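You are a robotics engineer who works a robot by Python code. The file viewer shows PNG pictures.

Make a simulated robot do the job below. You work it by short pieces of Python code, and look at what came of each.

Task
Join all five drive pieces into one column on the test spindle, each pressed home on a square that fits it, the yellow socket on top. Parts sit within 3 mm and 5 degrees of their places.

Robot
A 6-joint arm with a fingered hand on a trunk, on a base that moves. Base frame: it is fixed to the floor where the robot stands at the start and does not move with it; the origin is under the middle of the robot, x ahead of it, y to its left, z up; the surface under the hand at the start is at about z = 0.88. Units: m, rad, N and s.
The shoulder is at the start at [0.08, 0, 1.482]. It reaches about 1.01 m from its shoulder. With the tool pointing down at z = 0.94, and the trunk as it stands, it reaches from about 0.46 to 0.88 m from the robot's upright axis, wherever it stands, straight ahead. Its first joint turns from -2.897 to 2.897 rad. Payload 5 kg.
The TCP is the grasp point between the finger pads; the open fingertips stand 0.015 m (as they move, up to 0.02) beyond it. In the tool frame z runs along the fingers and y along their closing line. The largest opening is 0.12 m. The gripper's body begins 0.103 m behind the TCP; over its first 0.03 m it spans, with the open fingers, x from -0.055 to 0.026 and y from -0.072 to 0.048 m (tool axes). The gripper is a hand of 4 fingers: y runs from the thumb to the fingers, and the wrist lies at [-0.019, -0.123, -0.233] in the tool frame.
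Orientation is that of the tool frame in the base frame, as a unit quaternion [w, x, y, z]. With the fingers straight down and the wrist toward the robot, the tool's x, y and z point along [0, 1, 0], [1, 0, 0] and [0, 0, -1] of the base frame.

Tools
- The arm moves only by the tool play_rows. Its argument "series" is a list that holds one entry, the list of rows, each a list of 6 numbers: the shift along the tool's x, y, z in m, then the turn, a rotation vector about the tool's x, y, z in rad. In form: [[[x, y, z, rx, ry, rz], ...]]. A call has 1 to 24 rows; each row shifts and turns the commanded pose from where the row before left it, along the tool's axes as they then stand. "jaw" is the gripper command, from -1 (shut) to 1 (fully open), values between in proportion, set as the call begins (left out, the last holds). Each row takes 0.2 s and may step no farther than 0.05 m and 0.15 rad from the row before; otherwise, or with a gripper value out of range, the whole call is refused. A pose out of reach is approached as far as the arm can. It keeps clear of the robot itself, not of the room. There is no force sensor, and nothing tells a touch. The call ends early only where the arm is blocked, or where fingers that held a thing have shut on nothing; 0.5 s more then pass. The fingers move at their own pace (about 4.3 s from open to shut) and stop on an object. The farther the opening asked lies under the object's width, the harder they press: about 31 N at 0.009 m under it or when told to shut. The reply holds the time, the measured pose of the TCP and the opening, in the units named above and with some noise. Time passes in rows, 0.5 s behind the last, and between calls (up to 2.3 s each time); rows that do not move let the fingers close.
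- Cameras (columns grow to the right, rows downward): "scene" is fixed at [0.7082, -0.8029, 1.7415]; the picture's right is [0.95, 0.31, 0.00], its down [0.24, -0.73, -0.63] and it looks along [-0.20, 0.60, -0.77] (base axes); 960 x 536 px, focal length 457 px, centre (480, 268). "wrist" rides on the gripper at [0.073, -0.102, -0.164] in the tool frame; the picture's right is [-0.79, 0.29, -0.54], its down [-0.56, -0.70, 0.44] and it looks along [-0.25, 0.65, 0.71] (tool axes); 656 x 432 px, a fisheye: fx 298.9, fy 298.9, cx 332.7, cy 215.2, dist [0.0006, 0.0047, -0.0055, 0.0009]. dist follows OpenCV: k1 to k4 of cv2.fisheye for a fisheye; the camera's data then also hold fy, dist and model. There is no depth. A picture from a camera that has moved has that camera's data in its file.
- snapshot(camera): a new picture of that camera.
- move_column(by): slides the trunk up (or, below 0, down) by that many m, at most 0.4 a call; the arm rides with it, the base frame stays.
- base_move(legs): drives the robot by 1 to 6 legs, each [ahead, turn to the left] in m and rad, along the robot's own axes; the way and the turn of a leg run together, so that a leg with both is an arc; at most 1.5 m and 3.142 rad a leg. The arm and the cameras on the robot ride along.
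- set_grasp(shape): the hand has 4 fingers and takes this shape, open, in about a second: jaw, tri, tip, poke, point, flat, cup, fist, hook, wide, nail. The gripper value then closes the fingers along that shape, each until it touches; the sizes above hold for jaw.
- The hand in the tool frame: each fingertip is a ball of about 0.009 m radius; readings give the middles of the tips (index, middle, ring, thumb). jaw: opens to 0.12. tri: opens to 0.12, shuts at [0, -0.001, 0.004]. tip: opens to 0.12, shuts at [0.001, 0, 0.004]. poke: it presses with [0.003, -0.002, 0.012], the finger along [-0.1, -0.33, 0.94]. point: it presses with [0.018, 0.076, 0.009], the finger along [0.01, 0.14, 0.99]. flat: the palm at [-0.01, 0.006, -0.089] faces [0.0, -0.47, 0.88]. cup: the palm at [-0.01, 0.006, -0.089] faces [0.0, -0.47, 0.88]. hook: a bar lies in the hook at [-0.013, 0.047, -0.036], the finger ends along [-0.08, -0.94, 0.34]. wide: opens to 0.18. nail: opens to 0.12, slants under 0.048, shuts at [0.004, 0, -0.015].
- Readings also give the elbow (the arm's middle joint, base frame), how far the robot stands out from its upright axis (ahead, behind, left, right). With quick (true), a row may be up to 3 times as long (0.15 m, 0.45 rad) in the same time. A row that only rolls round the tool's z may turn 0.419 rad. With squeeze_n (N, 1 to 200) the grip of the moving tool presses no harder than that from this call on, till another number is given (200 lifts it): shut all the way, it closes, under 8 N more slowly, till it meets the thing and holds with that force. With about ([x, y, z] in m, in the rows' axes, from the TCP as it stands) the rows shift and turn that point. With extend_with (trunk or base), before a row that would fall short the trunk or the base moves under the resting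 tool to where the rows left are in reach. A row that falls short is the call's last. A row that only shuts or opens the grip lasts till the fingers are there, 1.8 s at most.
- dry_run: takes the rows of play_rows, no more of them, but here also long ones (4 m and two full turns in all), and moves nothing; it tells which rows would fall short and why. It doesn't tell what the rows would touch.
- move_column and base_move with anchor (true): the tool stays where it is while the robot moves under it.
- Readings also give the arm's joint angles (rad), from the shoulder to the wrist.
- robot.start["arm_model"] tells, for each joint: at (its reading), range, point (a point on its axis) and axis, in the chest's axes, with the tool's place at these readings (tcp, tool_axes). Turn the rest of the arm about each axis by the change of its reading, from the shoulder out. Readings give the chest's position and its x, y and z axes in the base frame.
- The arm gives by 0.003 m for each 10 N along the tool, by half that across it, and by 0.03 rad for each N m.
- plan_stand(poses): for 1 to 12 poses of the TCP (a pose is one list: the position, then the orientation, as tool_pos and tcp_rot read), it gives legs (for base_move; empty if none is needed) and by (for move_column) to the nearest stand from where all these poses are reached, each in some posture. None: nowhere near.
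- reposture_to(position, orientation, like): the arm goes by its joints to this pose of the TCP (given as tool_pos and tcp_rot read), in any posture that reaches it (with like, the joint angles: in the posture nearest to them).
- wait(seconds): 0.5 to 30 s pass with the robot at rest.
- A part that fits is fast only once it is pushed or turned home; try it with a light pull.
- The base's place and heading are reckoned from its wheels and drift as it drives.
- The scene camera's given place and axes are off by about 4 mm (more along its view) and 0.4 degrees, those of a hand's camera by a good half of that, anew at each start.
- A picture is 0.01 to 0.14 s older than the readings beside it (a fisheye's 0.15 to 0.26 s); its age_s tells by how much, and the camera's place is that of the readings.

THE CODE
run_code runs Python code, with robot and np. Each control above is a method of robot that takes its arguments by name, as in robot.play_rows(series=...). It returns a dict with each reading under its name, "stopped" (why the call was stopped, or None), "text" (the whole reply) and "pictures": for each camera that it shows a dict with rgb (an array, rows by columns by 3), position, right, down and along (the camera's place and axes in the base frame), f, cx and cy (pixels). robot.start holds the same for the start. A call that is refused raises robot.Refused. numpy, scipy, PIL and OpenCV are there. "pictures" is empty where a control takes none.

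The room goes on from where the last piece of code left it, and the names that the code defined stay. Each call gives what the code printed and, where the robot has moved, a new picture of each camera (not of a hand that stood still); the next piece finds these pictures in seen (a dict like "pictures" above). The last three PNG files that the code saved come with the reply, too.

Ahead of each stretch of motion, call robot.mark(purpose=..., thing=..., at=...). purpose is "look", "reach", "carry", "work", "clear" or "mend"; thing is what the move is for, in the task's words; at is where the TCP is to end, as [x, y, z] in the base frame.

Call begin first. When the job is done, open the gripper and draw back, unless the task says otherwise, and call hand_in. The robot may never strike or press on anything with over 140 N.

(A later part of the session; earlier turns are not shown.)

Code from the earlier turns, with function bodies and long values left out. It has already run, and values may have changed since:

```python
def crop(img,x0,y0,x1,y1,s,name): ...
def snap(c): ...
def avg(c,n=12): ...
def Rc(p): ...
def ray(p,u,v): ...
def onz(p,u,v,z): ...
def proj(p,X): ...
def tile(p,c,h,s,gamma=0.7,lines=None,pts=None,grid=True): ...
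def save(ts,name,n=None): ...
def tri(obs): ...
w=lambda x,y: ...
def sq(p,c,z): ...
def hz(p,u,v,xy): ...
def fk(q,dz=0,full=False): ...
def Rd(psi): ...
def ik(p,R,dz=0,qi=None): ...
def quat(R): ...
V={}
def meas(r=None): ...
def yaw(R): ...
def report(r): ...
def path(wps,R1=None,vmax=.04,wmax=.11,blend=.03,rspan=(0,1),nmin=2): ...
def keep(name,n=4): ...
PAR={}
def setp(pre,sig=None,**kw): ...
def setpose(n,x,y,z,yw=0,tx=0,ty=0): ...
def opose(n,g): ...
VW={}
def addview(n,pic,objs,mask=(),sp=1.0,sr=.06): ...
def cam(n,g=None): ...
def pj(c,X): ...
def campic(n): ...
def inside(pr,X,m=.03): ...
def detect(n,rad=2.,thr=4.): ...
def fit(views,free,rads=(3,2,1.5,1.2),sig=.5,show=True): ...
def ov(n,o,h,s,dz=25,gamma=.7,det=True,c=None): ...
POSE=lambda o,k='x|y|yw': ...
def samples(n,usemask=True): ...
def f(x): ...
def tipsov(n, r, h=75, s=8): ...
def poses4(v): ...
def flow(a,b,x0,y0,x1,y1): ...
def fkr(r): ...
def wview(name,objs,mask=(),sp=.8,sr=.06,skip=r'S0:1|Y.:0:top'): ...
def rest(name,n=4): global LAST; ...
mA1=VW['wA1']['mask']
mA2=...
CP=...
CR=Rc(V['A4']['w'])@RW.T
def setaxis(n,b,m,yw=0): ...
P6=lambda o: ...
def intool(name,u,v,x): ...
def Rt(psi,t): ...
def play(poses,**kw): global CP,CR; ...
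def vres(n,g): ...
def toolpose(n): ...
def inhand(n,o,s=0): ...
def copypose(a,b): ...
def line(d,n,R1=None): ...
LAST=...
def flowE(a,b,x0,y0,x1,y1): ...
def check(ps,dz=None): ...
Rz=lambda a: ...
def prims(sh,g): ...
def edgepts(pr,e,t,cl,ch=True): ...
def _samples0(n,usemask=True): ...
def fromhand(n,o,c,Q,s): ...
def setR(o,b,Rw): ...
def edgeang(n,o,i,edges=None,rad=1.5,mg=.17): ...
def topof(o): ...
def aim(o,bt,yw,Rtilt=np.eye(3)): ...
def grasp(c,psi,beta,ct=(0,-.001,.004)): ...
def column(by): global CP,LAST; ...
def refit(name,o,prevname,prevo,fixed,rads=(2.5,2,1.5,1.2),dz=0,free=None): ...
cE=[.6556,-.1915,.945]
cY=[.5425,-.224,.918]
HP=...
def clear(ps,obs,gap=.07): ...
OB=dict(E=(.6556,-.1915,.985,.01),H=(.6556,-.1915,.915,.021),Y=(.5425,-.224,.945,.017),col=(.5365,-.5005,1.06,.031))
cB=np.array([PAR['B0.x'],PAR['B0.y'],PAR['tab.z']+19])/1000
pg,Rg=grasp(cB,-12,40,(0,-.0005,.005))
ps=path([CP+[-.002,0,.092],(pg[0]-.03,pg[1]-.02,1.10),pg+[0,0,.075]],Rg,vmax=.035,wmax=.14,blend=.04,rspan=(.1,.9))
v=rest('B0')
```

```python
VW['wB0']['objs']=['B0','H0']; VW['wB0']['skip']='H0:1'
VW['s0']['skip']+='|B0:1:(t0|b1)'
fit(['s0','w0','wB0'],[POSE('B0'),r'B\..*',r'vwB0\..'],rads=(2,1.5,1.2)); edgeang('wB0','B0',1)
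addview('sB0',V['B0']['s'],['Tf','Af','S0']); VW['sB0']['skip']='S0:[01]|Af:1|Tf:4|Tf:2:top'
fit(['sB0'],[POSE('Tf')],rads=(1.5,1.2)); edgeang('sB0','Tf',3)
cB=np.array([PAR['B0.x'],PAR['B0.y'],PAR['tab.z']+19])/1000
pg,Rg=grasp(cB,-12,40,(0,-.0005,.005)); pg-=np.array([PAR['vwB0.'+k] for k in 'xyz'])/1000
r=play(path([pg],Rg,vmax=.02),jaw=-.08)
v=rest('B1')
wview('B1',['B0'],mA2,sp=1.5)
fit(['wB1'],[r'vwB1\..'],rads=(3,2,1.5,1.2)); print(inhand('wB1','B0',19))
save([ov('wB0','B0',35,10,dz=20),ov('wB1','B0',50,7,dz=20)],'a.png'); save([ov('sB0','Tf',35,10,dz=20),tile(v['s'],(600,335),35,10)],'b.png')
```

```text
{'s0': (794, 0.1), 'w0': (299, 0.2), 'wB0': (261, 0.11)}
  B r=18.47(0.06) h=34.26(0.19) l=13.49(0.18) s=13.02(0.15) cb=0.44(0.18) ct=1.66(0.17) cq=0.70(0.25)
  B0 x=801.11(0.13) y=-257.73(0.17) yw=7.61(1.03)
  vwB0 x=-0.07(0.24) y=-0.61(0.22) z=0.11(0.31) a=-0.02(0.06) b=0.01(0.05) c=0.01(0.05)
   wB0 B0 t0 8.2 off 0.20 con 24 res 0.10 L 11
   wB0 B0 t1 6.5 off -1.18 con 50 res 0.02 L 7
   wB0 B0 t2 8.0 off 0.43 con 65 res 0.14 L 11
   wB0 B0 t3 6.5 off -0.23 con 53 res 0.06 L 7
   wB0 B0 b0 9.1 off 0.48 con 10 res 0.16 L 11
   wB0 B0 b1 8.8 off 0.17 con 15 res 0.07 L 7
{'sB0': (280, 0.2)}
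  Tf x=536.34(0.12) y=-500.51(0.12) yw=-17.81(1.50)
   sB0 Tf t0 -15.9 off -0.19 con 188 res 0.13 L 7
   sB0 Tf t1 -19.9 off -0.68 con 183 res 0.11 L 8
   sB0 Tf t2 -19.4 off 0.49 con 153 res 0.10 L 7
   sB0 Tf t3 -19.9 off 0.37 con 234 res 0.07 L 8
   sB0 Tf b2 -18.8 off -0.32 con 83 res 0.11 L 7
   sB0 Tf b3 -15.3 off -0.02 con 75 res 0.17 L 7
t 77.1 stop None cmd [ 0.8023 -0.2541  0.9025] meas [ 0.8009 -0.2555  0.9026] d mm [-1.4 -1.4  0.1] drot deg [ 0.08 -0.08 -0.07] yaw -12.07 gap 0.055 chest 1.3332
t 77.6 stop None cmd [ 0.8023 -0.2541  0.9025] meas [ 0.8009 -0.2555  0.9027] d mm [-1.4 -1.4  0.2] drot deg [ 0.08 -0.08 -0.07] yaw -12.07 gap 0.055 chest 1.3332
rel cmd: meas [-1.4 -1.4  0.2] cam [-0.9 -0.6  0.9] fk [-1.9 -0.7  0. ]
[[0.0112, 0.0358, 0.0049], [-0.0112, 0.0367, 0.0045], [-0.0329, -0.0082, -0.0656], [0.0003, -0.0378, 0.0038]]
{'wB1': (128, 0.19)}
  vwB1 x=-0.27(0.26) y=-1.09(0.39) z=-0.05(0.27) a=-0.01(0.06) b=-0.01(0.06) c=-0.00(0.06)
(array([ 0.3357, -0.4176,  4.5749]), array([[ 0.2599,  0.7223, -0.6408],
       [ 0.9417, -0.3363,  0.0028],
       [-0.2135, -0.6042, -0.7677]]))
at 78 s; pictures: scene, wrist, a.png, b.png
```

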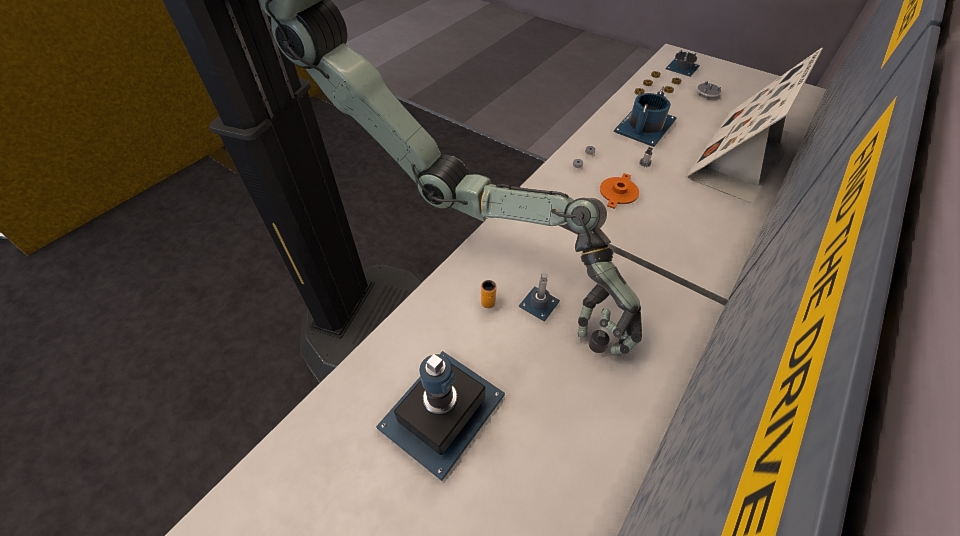

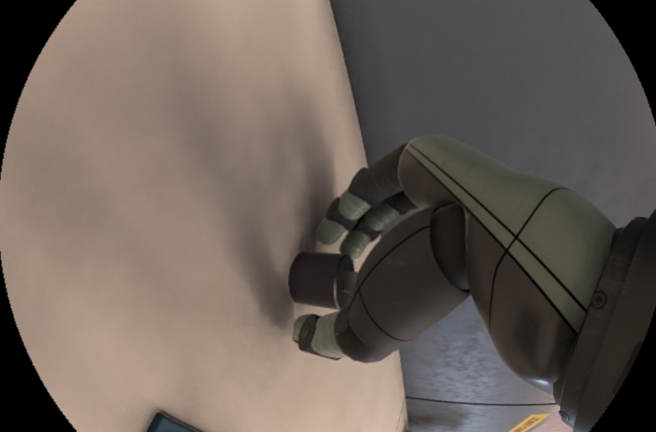

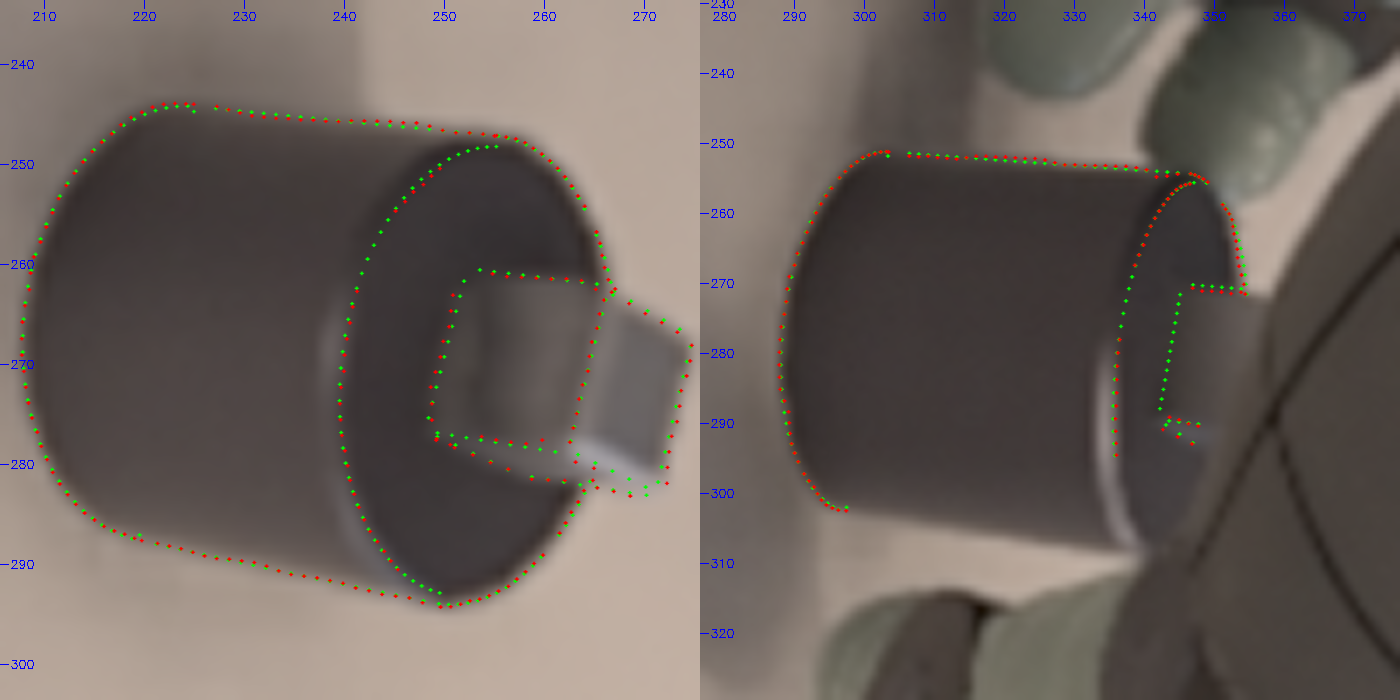

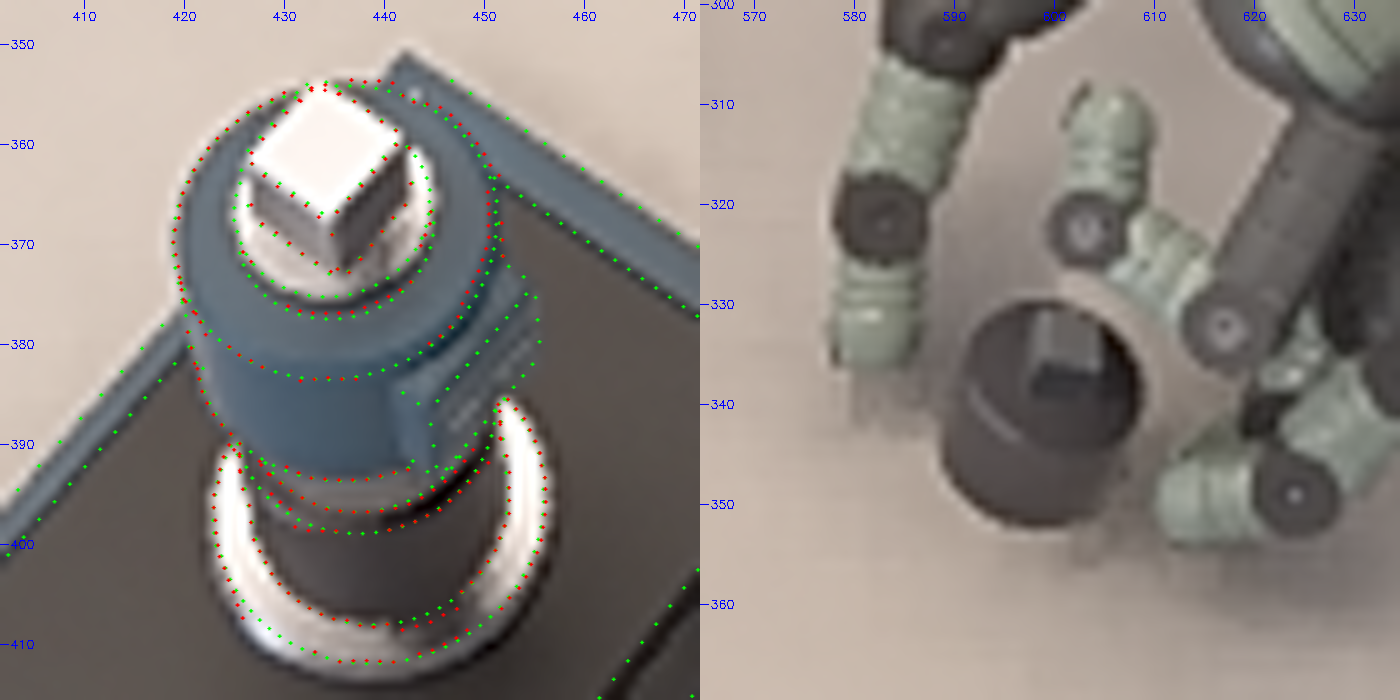

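```python
PAR['Tf.yw']=-18.7
r=play([(CP,CR)],jaw=-1,squeeze_n=11); print(r['fingertips'])
v=rest('B2')
robot.mark(purpose='carry',thing='small black adapter (drive piece) onto the blue piece',at=[0.539,-0.498,1.091])
r=play(line([0,0,.009],3))
v=rest('B3'); print(flowE(V['B1']['w'],V['B2']['w'],284,258,345,292),flowE(V['B2']['w'],v['w'],284,247,345,292))
save([tile(V[k]['w'],(322,280),50,7) for k in('B2','B3')]+[tile(V[k]['s'],(600,338),25,14) for k in('B2','B3')],'a.png',2)
```

```text
t 79.5 stop None cmd [ 0.8023 -0.2541  0.9025] meas [ 0.8011 -0.2555  0.9028] d mm [-1.2 -1.4  0.3] drot deg [ 0.08 -0.08 -0.07] yaw -12.07 gap 0.0297 chest 1.3332
[[0.0123, 0.0218, 0.004], [-0.0115, 0.0231, 0.005], [-0.0329, -0.0078, -0.072], [0.0006, -0.027, 0.0044]]
t 80.0 stop None cmd [ 0.8023 -0.2541  0.9025] meas [ 0.8011 -0.2556  0.9028] d mm [-1.2 -1.5  0.3] drot deg [ 0.08 -0.08 -0.07] yaw -12.07 gap 0.0295 chest 1.3333
rel cmd: meas [-1.2 -1.5  0.3] cam [-0.8 -0.7  0.9] fk [-1.6 -0.7  0.2]
[[0.0123, 0.0218, 0.004], [-0.0105, 0.0222, 0.0052], [-0.0321, -0.0071, -0.077], [0.0006, -0.027, 0.0044]]
t 81.1 stop None cmd [ 0.8023 -0.2541  0.9115] meas [ 0.8011 -0.2544  0.9115] d mm [-1.2 -0.3 -0. ] drot deg [ 0.16 -0.01 -0.1 ] yaw -12.10 gap 0.0295 chest 1.3332
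t 81.6 stop None cmd [ 0.8023 -0.2541  0.9115] meas [ 0.8013 -0.2542  0.9115] d mm [-1.  -0.1 -0. ] drot deg [ 0.16 -0.01 -0.1 ] yaw -12.10 gap 0.0295 chest 1.3332
rel cmd: meas [-1.  -0.1 -0. ] cam [-1.2 -0.6 -1. ] fk [-1.7 -0.8  0.4]
[[0.0123, 0.0218, 0.004], [-0.0105, 0.0222, 0.0052], [-0.0332, -0.0058, -0.0768], [0.0006, -0.027, 0.0044]]
(array([-0.3 , -0.89]), 3.13, 0.969) (array([-0.52, -0.25]), 0.9, 0.836)
at 82 s; pictures: scene, wrist, a.png
```

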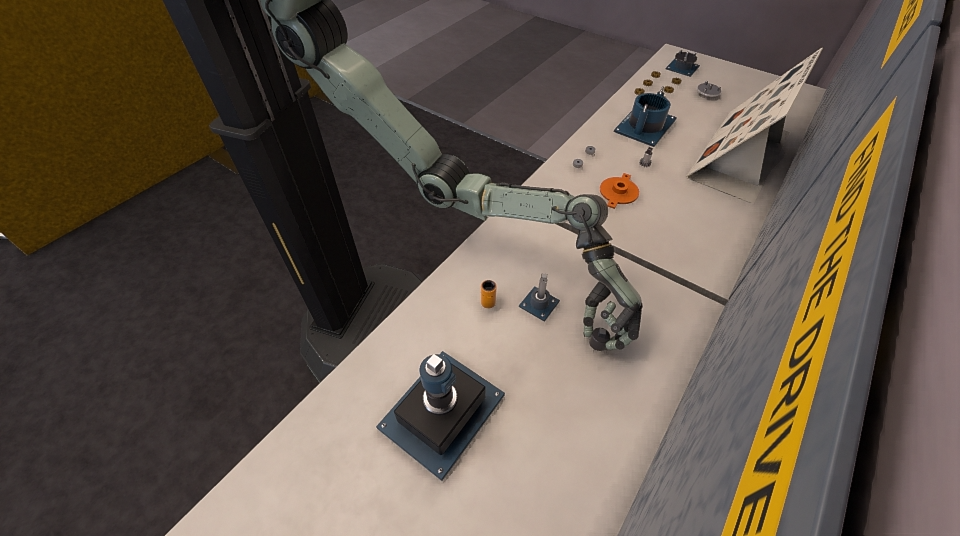

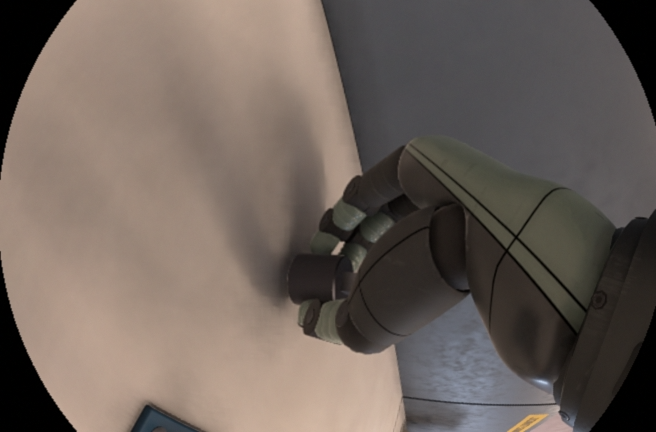

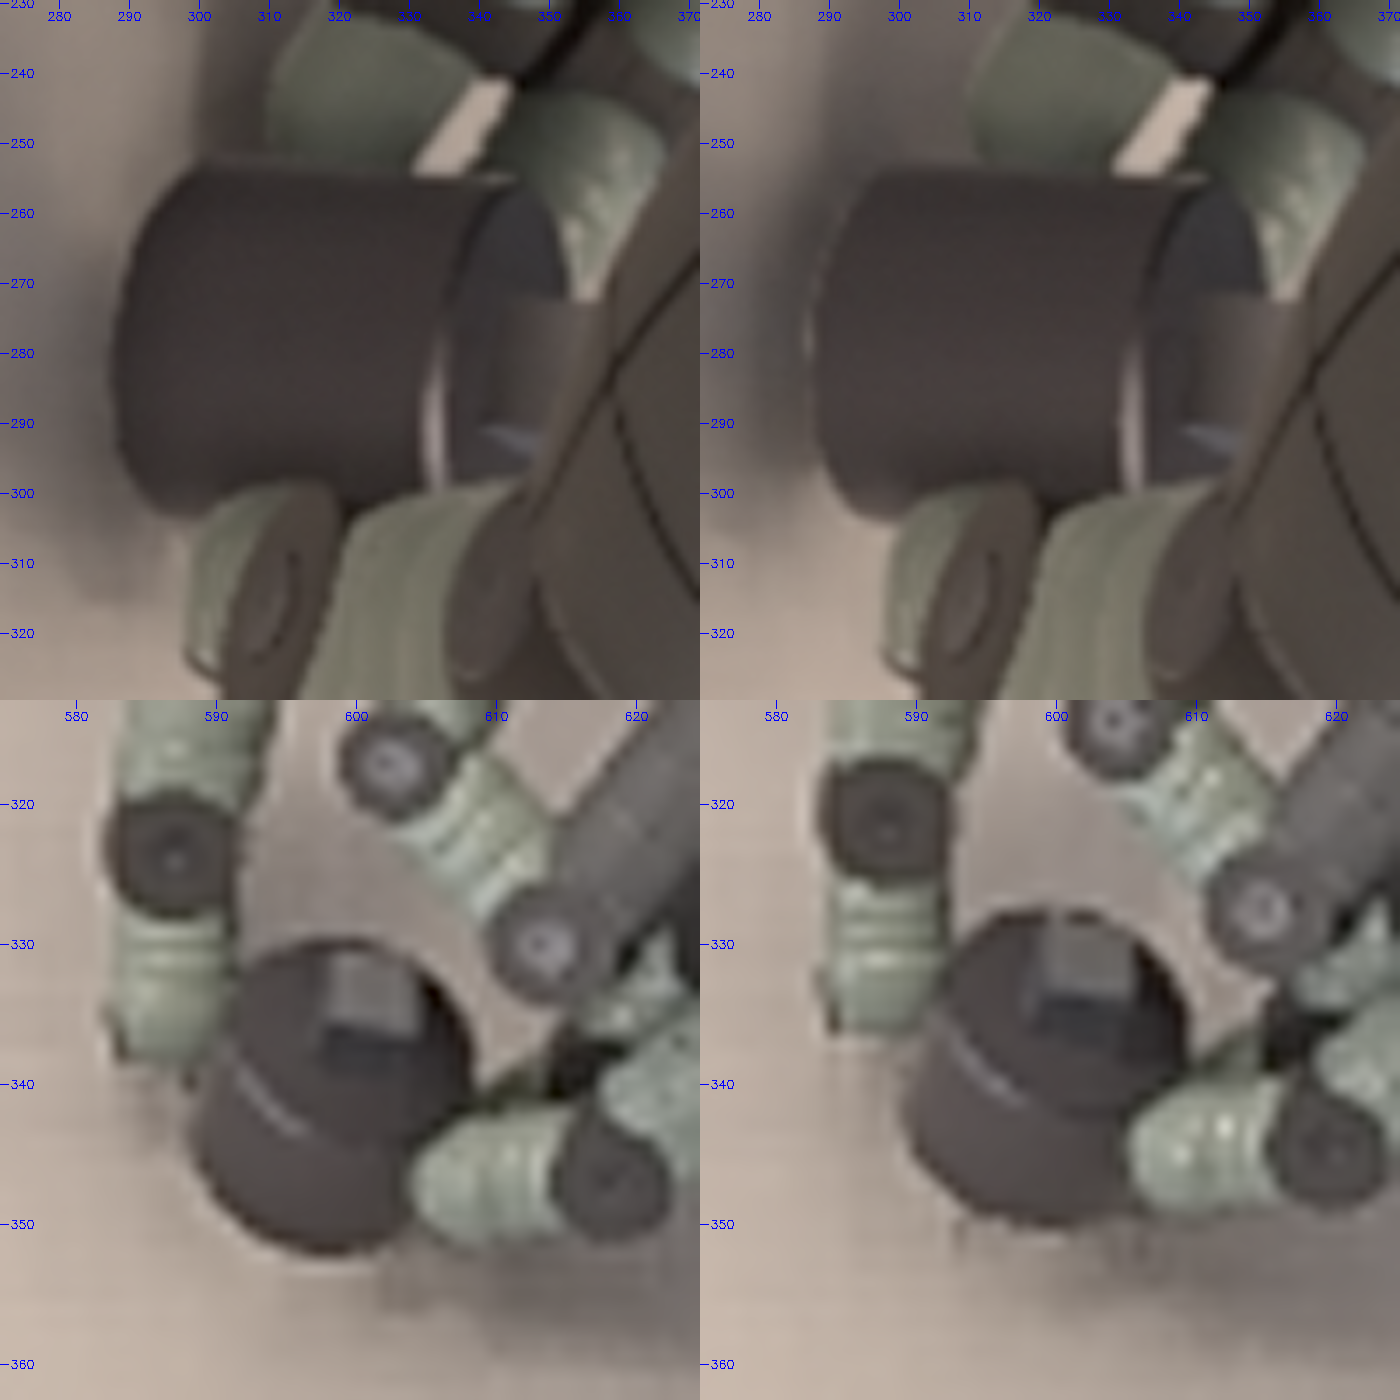

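```python
mB=[[(295,322),(299,302),(312,296),(346,295),(353,275),(364,254),(400,205),(656,100),(656,432),(560,405),(508,370),(490,338),(463,302),(408,338),(378,358),(345,352),(300,335)]]
c_h,Q_h=inhand('wB1','B0'); wview('B3',['B1'],mB,sp=.5)
for k in 'xyz': setp('vwB3',.5,**{k:PAR['vwB1.'+k]})
fromhand('wB3','B1',c_h+[0,-1,0],Q_h,0)
addview('sB3',V['B3']['s'],['B1'],[[(604,338),(625,330),(625,352),(604,352)],[(580,315),(594,315),(594,331),(591,337),(580,337)]])
fit(['wB3','sB3'],[P6('B1'),r'vwB3\..'],rads=(2,1.5,1.2)); print(inhand('wB3','B1',19))
p1,R1=aim('B1',topof('Tf')+[0,0,12],PAR['Tf.yw']); print(p1,yaw(R1))
ps=path([CP+[-.005,-.005,.09],p1+[.09,.08,.012],p1+[.01,.01,.012],p1],R1,vmax=.022,wmax=.07,blend=.08,rspan=(.15,.9))
OB['col']=(.5365,-.5005,1.06,.031)
assert check(ps)>.05 and clear(ps,OB)>.01
r=play(ps)
v=rest('B4')
c_h,Q_h=inhand('wB3','B1'); wview('B4',['B2','Tf','Af','S0'],mB,sp=1.5); fromhand('wB4','B2',c_h,Q_h,0)
addview('sB4',v['s'],['B2','Tf','Af','S0'])
save([ov('wB4','B2',90,4,c=(280,280)),ov('sB4','B2',30,12,dz=10)],'a.png')
```

```text
{'wB3': (129, 0.19), 'sB3': (62, 0.14)}
  vwB3 x=-0.07(0.29) y=-0.51(0.41) z=0.36(0.46) a=-0.01(0.06) b=-0.01(0.06) c=0.02(0.06)
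  B1 x=800.07(0.26) y=-257.97(0.38) z=8.73(0.47) yw=6.19(1.31) tx=-0.66(0.31) ty=1.06(0.25)
(array([ 0.1416, -1.213 ,  5.6249]), array([[ 0.2523,  0.7349, -0.6296],
       [ 0.9496, -0.3133,  0.0149],
       [-0.1863, -0.6015, -0.7768]]))
shift mm [-263.73 -242.54  212.52] turn deg [  0.42  -1.19 -24.89]
[ 0.5395 -0.498   1.1241] -36.89781854974089
rows 24 margin 0.28 max dq 0.05 lowest cam/wrist/elbow [0.9949 1.1066 1.0539]
{'E': (0.069, 0, 3), 'H': (0.076, 0, 6), 'Y': (0.132, 0, 10), 'col': (0.093, 23, 6), 'table': (0.06, 0, 6)}
t 86.8 stop None cmd [ 0.5395 -0.498   1.1241] meas [ 0.5378 -0.4973  1.1243] d mm [-1.7  0.7  0.2] drot deg [-0.13  0.02 -0.07] yaw -36.96 gap 0.0288 chest 1.3332
t 87.3 stop None cmd [ 0.5395 -0.498   1.1241] meas [ 0.538  -0.4971  1.1243] d mm [-1.5  0.9  0.2] drot deg [-0.13  0.02 -0.07] yaw -36.96 gap 0.0288 chest 1.3332
rel cmd: meas [-1.5  0.9  0.2] cam [-0.1 -1.   0.6] fk [-2.1 -0.2 -0.3]
[[0.0114, 0.023, 0.0055], [-0.0105, 0.0222, 0.0052], [-0.0332, -0.0058, -0.0768], [0.0006, -0.027, 0.0044]]
at 87 s; pictures: scene, wrist, a.png
```

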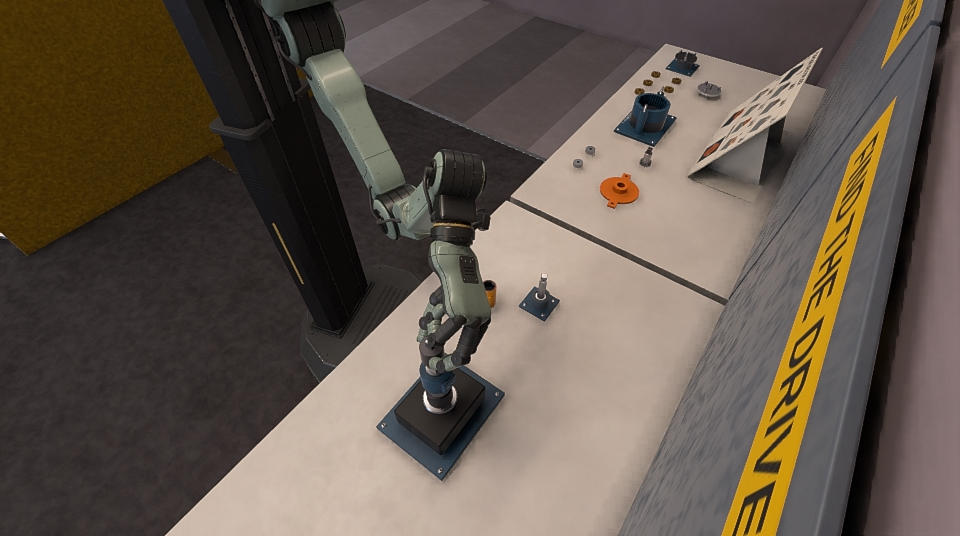

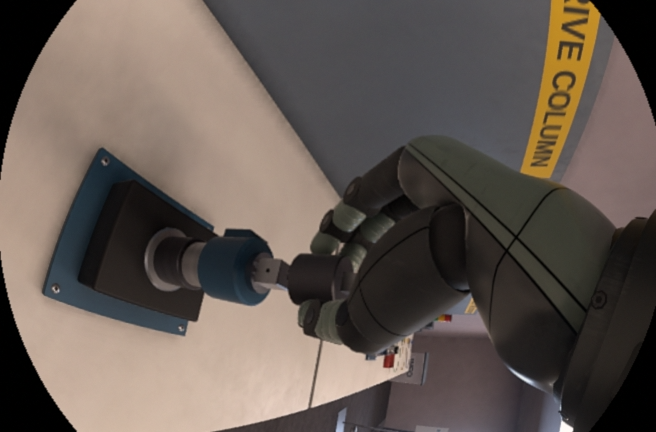

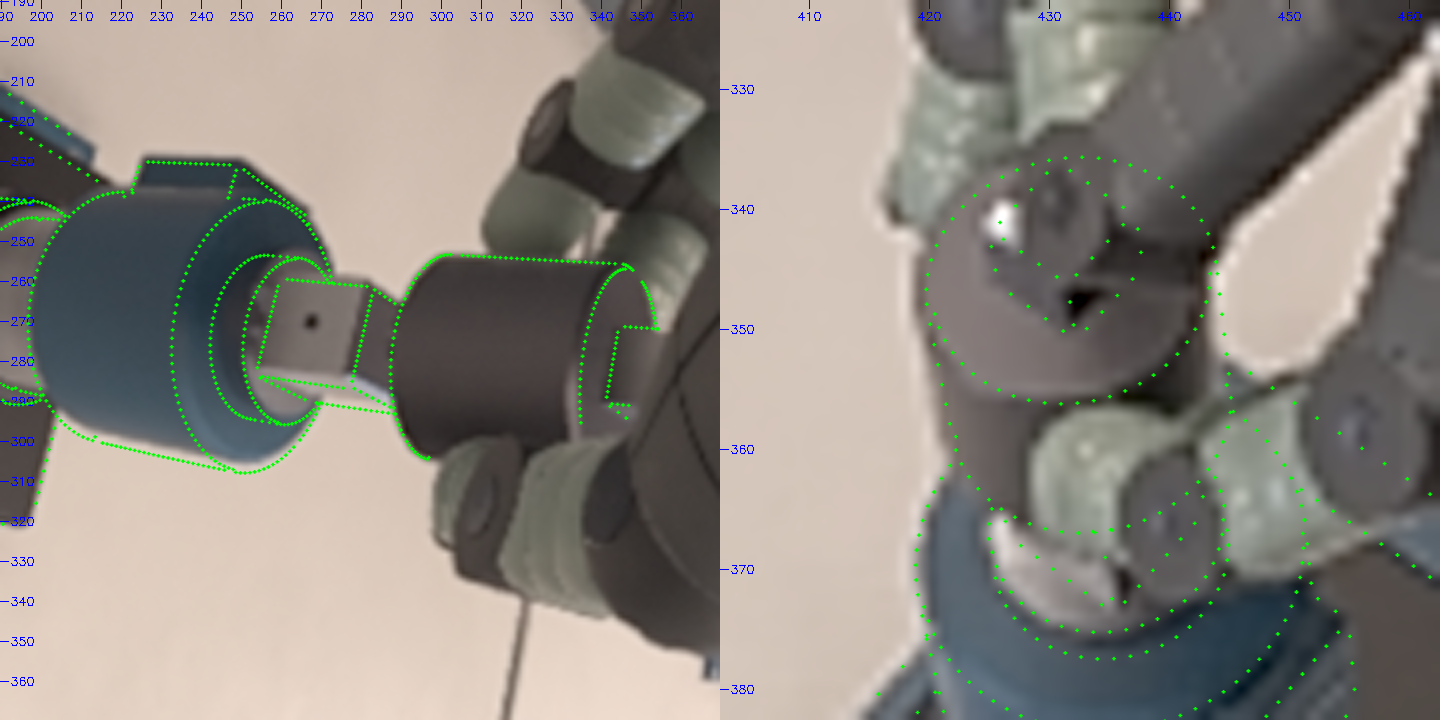

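```python
addview('sB4',V['B4']['s'],['B2','Tf','Af','S0'],[[(413,320),(465,320),(445,345),(436,345),(433,347),(427,345),(425,337),(420,343),(413,343)],[(427,360),(431,355),(442,355),(465,345),(465,372),(436,375),(434,371),(427,367)]]); VW['sB4']['skip']='S0:[01]|Af:1|Tf:4|Tf:2:top|B.:1:t'
setp('B2',1,yw=PAR['B2.yw'])
fit(['wB4','sB4'],[P6('B2'),r'vwB4\..'],rads=(3,2,1.5,1.2))
aim('B2',topof('Tf'),PAR['Tf.yw']); edgeang('wB4','Tf',3); print(inhand('wB4','B2',19))
save([ov('wB4','B2',65,7,c=(295,275)),ov('wB4','B2',65,7,c=(200,265))],'a.png'); save([ov('sB4','B2',30,12,dz=10)],'b.png')
```

```text
{'wB4': (814, 0.2), 'sB4': (253, 0.2)}
  vwB4 x=-1.79(0.18) y=0.09(0.22) z=0.09(0.13) a=0.05(0.04) b=-0.06(0.02) c=-0.02(0.05)
  B2 x=534.83(0.11) y=-500.44(0.19) z=220.49(0.11) yw=-18.53(0.75) tx=-0.96(0.25) ty=0.16(0.21)
shift mm [  1.51  -0.07 -11.25] turn deg [ 0.96 -0.16 -0.17]
   wB4 Tf t0 -18.8 off 2.32 con 21 res 0.03 L 17
   wB4 Tf t1 -18.8 off -0.37 con 83 res 0.03 L 7
   wB4 Tf t3 -19.4 off -0.83 con 95 res 0.03 L 5
   wB4 Tf b0 -18.5 off -0.31 con 10 res 0.45 L 16
   wB4 Tf b1 -14.7 off 0.50 con 25 res 0.09 L 10
(array([ 0.2295, -1.0247,  5.9175]), array([[ 0.2542,  0.7431, -0.619 ],
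       [ 0.9487, -0.3162,  0.0101],
       [-0.1882, -0.5898, -0.7853]]))
at 87 s; pictures: a.png, b.png
```

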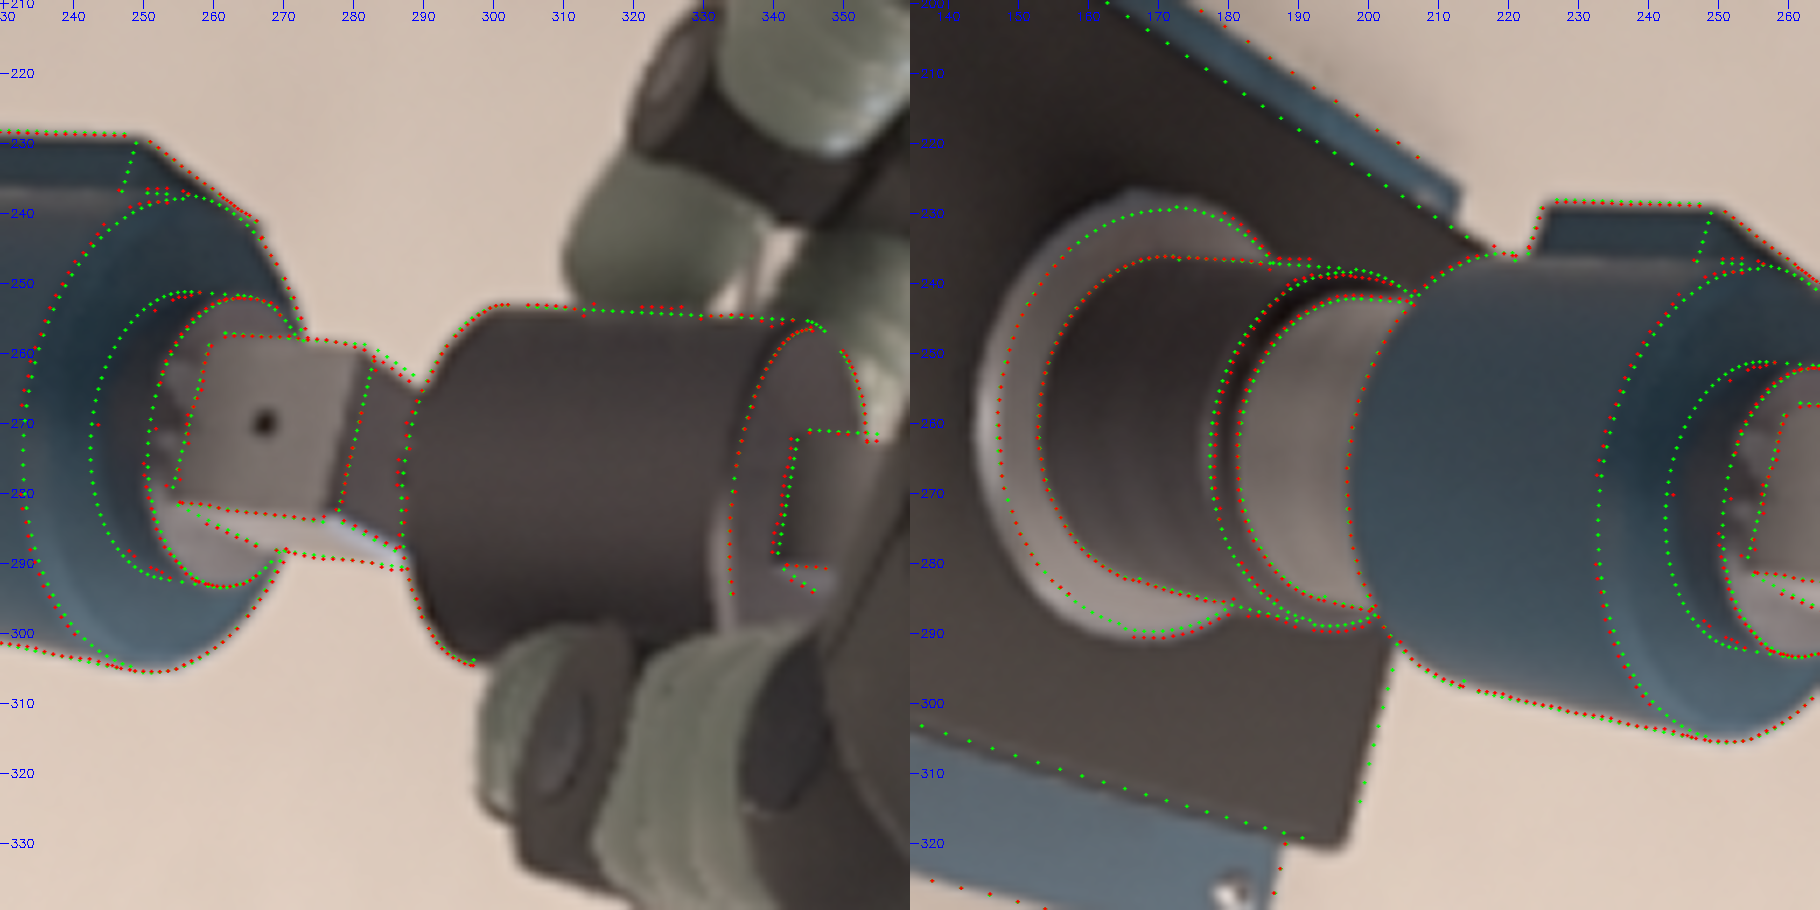

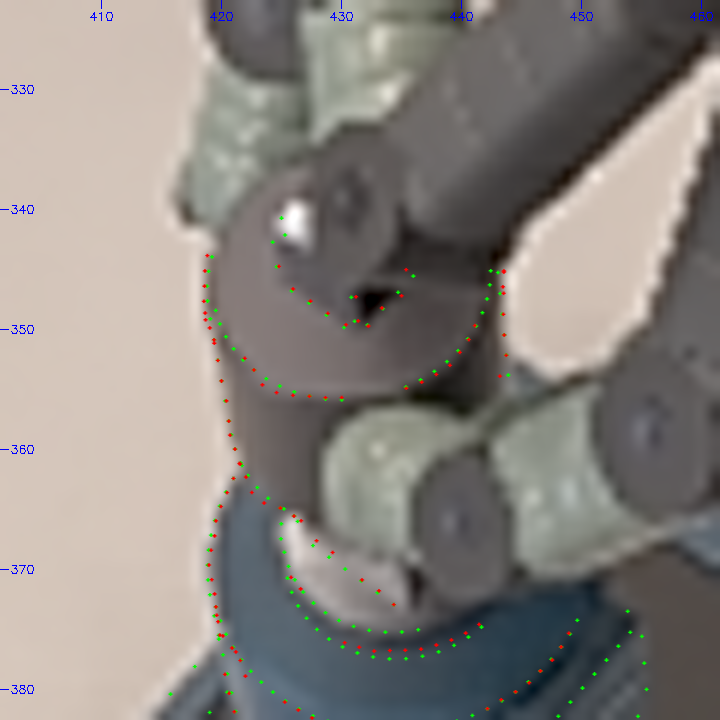

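```python
p1,R1=aim('B2',topof('Tf')+[0,0,3],PAR['Tf.yw'])
robot.mark(purpose='work',thing='small black adapter (drive piece): press onto the blue piece',at=[round(float(x),4) for x in p1-[0,0,.024]])
r=play(line(p1-CP,3,R1)+[(p1-[0,0,.0016*k],R1) for k in range(1,6)])
v=rest('B5')
refit('B5','B3','B4','B2',['Tf','Af','S0'])
aim('B3',topof('Tf'),PAR['Tf.yw']); print(inhand('wB5','B3',19))
save([ov('wB5','B3',72,5,c=(295,275),gamma=.55),ov('sB5','B3',30,12,dz=10,gamma=.55)],'a.png')
```

```text
shift mm [ 1.51 -0.07 -8.25] turn deg [ 0.96 -0.16 -0.17]
t 89.3 stop None cmd [ 0.541  -0.4985  1.1079] meas [ 0.5396 -0.4999  1.1071] d mm [-1.4 -1.4 -0.8] drot deg [ 0.16 -0.13  0.15] yaw -36.93 gap 0.0288 chest 1.3332
t 89.8 stop None cmd [ 0.541  -0.4985  1.1079] meas [ 0.5396 -0.4999  1.1073] d mm [-1.4 -1.4 -0.6] drot deg [ 0.16 -0.13  0.15] yaw -36.93 gap 0.0288 chest 1.3332
rel cmd: meas [-1.4 -1.4 -0.6] cam [ 0.2 -0.2 -1.5] fk [-2.5 -0.4 -1.3]
[[0.0114, 0.023, 0.0055], [-0.0105, 0.0222, 0.0052], [-0.0332, -0.0058, -0.0768], [0.0006, -0.027, 0.0044]]
{'sB5': (236, 0.2), 'wB5': (775, 0.21)}
  vwB5 x=-1.80(0.18) y=-0.00(0.21) z=-0.62(0.12) a=0.05(0.04) b=-0.05(0.02) c=-0.02(0.05)
  B3 x=536.40(0.11) y=-500.49(0.22) z=203.39(0.12) yw=-19.30(1.10) tx=0.47(0.27) ty=-0.22(0.22)
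shift mm [-0.07 -0.02  5.85] turn deg [-0.47  0.22  0.6 ]
(array([ 0.275 , -1.0026,  6.0598]), array([[ 0.2429,  0.7434, -0.6232],
       [ 0.9527, -0.3038,  0.009 ],
       [-0.1827, -0.5959, -0.782 ]]))
at 90 s; pictures: scene, wrist, a.png
```

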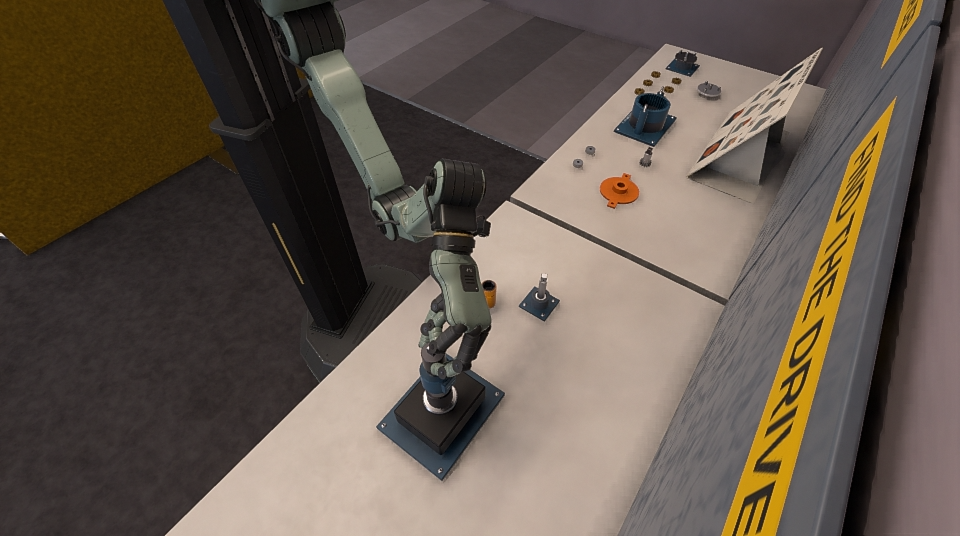

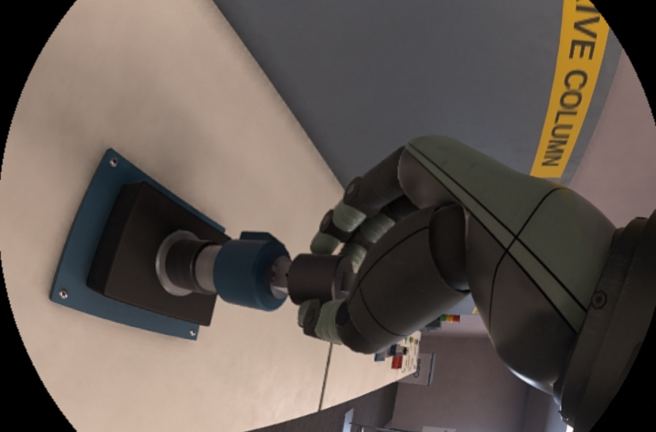

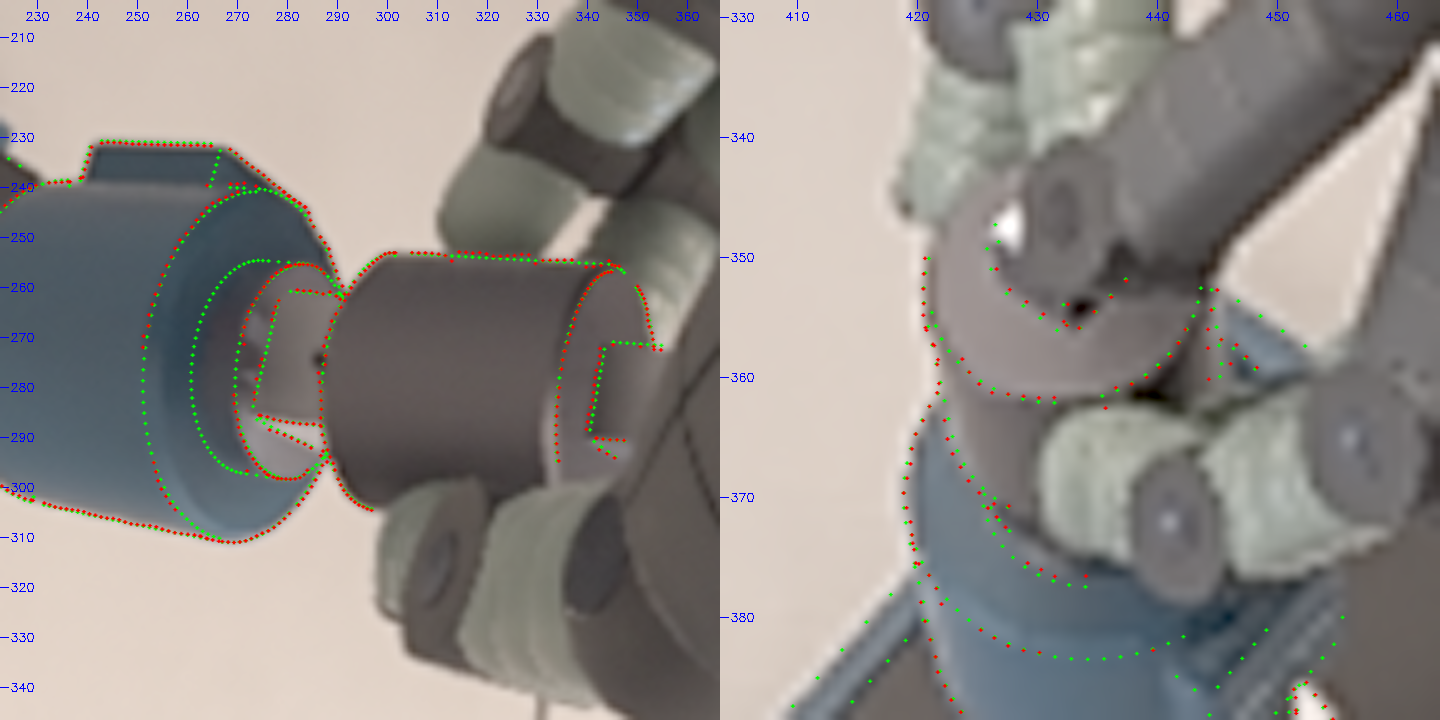

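```python
r=play(line([0,0,-.0238],10),squeeze_n=27)
v=rest('B6')
refit('B6','B4','B5','B3',['Tf','Af','S0'],dz=1); print('seat',PAR['Tf.z']+PAR['T.h'])
ts=[ov('wB6','B4',60,6,c=(305,275),gamma=.55)]
if PAR['B4.z']-PAR['Tf.z']-PAR['T.h']<1.2:
    robot.mark(purpose='work',thing='small black adapter (drive piece): light pull to check',at=[round(float(x),4) for x in CP+[0,0,.0125]])
    r=play(line([0,0,.0125],4),squeeze_n=20)
    v=rest('B7')
    refit('B7','B5','B6','B4',['Tf','Af','S0'],dz=-1.5)
    ts.append(ov('wB7','B5',60,6,c=(305,275),gamma=.55))
save(ts,'a.png')
```

```text
t 92.0 stop None cmd [ 0.541  -0.4985  1.0841] meas [ 0.5391 -0.4975  1.0913] d mm [-1.9  1.   7.2] drot deg [-0.28 -0.39  0.04] yaw -37.04 gap 0.0268 chest 1.3317
t 92.5 stop None cmd [ 0.541  -0.4985  1.0841] meas [ 0.5392 -0.4974  1.0912] d mm [-1.8  1.1  7.1] drot deg [-0.38 -0.6  -0.15] yaw -37.23 gap 0.0269 chest 1.3316
rel cmd: meas [-1.8  1.1  7.1] cam [0.6 0.2 6.6] fk [-0.8  0.2  3. ]
[[0.0102, 0.0225, 0.0054], [-0.0105, 0.0222, 0.0052], [-0.0329, -0.0043, -0.0783], [-0.0011, -0.026, 0.0031]]
{'sB6': (227, 0.2), 'wB6': (672, 0.2)}
  vwB6 x=-1.73(0.18) y=1.16(0.20) z=6.50(0.14) a=-0.04(0.04) b=-0.07(0.03) c=-0.02(0.05)
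  B4 x=536.85(0.11) y=-499.29(0.24) z=188.48(0.12) yw=-18.17(1.37) tx=1.51(0.29) ty=-0.68(0.22)
seat 188.221784997584
t 93.6 stop None cmd [ 0.541  -0.4985  1.0966] meas [ 0.5395 -0.4975  1.0922] d mm [-1.5  1.  -4.4] drot deg [ 0.38 -0.01  0.18] yaw -36.90 gap 0.0264 chest 1.332
t 94.1 stop None cmd [ 0.541  -0.4985  1.0966] meas [ 0.5395 -0.4976  1.0924] d mm [-1.5  0.9 -4.2] drot deg [ 0.38 -0.01  0.18] yaw -36.90 gap 0.0264 chest 1.3322
rel cmd: meas [-1.5  0.9 -4.2] cam [-0.6 -1.2 -3.5] fk [-2.4  0.4 -3.9]
[[0.0108, 0.0229, 0.0053], [-0.0105, 0.0222, 0.0052], [-0.0329, -0.0043, -0.0783], [0.0011, -0.0276, 0.0042]]
{'sB7': (231, 0.2), 'wB7': (671, 0.2)}
  vwB7 x=-1.76(0.18) y=0.68(0.20) z=-3.91(0.14) a=-0.02(0.04) b=-0.05(0.03) c=-0.03(0.05)
  B5 x=536.90(0.11) y=-499.26(0.23) z=188.58(0.13) yw=-18.32(1.15) tx=1.22(0.29) ty=-0.75(0.22)
at 94 s; pictures: scene, wrist, a.png
```

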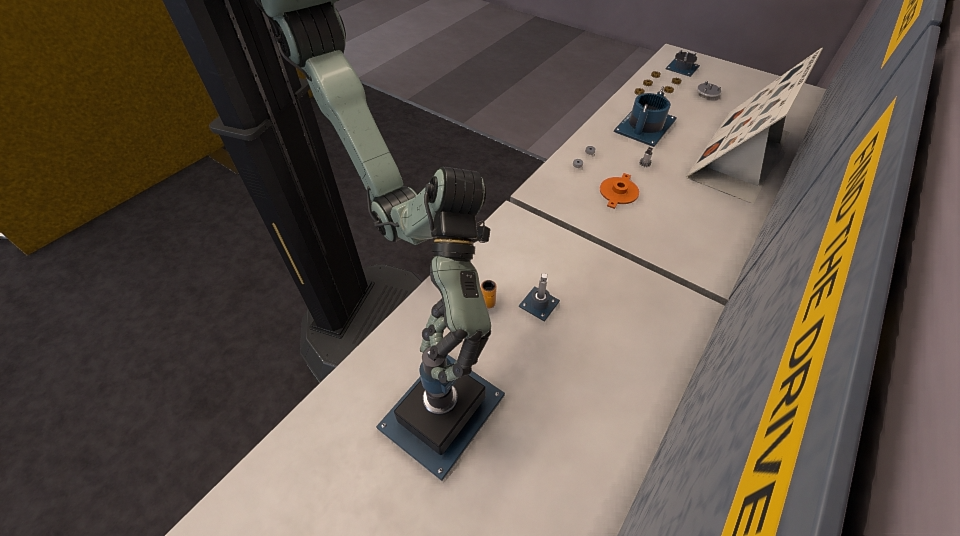

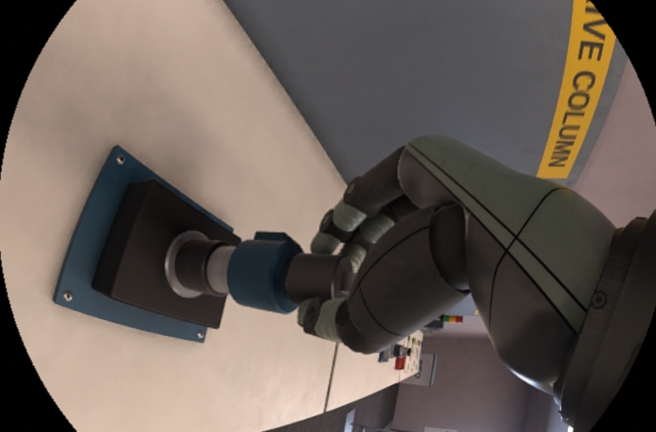

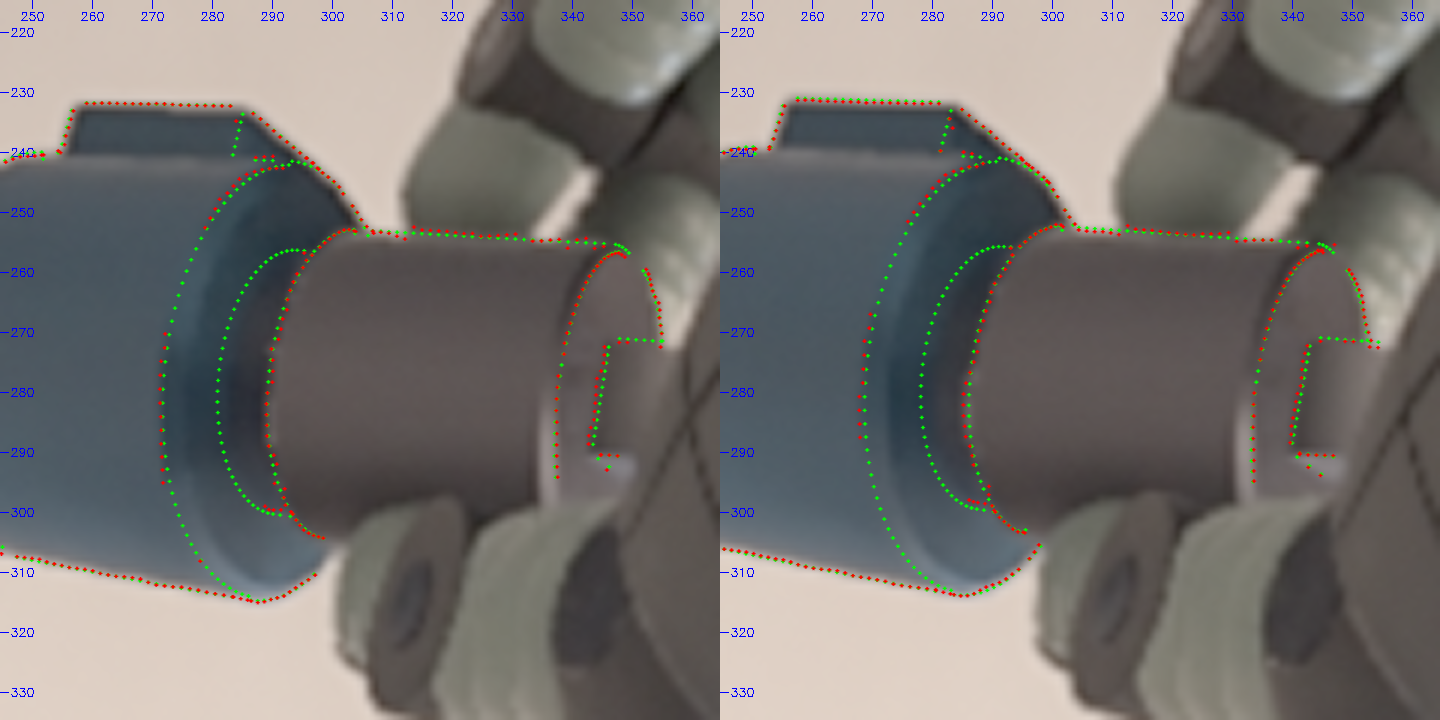

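```python
setpose('Bf',536.5,-500.2,188.5,-18.3)
OB['col']=(.5365,-.5005,1.117,.027)
cE=np.array([PAR['H0.x'],PAR['H0.y'],942])/1000
pg,Rg=grasp(cE,-12,58,(0,-.001,.005))
robot.mark(purpose='clear',thing='small black adapter (drive piece)',at=[0.55,-0.485,1.15])
r=play([(CP-[0,0,.004],CR)]*3,jaw=-.05)
robot.mark(purpose='reach',thing='extension (drive piece)',at=[round(float(x),4) for x in pg])
ps=path([CP+[.02,.027,.075],pg+[-.01,-.02,.17],pg+[0,0,.085]],Rg,vmax=.033,wmax=.12,blend=.06,rspan=(.15,.9))
assert check(ps)>.05 and clear(ps[3:],OB)>.01
r=play(ps)
v=rest('E0')
wview('E0',['E0','H0','Y0','S0','Af','Tf','Bf'],mA2,sp=1.5)
save([ov('wE0','E0',70,6,dz=50),tile(v['s'],(437,365),35,12)],'a.png')
```

```text
t 95.2 stop None cmd [ 0.541  -0.4985  1.0926] meas [ 0.538  -0.4991  1.092 ] d mm [-3.  -0.6 -0.6] drot deg [ 0.14 -0.18  0.  ] yaw -37.08 gap 0.0437 chest 1.3323
rows 16 margin 0.22 max dq 0.06 lowest cam/wrist/elbow [1.0549 1.1692 0.9813]
{'E': (0.077, 12, 6), 'H': (0.133, 12, 6), 'Y': (0.135, 12, 6), 'col': (0.083, 0, 7), 'table': (0.109, 7, 8)}
t 99.0 stop None cmd [ 0.6576 -0.1882  1.0296] meas [ 0.6571 -0.187   1.0299] d mm [-0.5  1.2  0.3] drot deg [ 0.32 -0.26 -0.13] yaw -12.13 gap 0.0561 chest 1.3322
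t 99.5 stop None cmd [ 0.6576 -0.1882  1.0296] meas [ 0.657  -0.1872  1.0299] d mm [-0.6  1.   0.3] drot deg [ 0.4  -0.2  -0.17] yaw -12.17 gap 0.0561 chest 1.3322
rel cmd: meas [-0.6  1.   0.3] cam [-0.2  0.2  0.2] fk [-1.5  0.7 -0.9]
[[0.0115, 0.0369, 0.005], [-0.0105, 0.0372, 0.0052], [-0.0328, -0.0084, -0.0658], [-0.0009, -0.0389, 0.0037]]
at 99 s; pictures: scene, wrist, a.png
```

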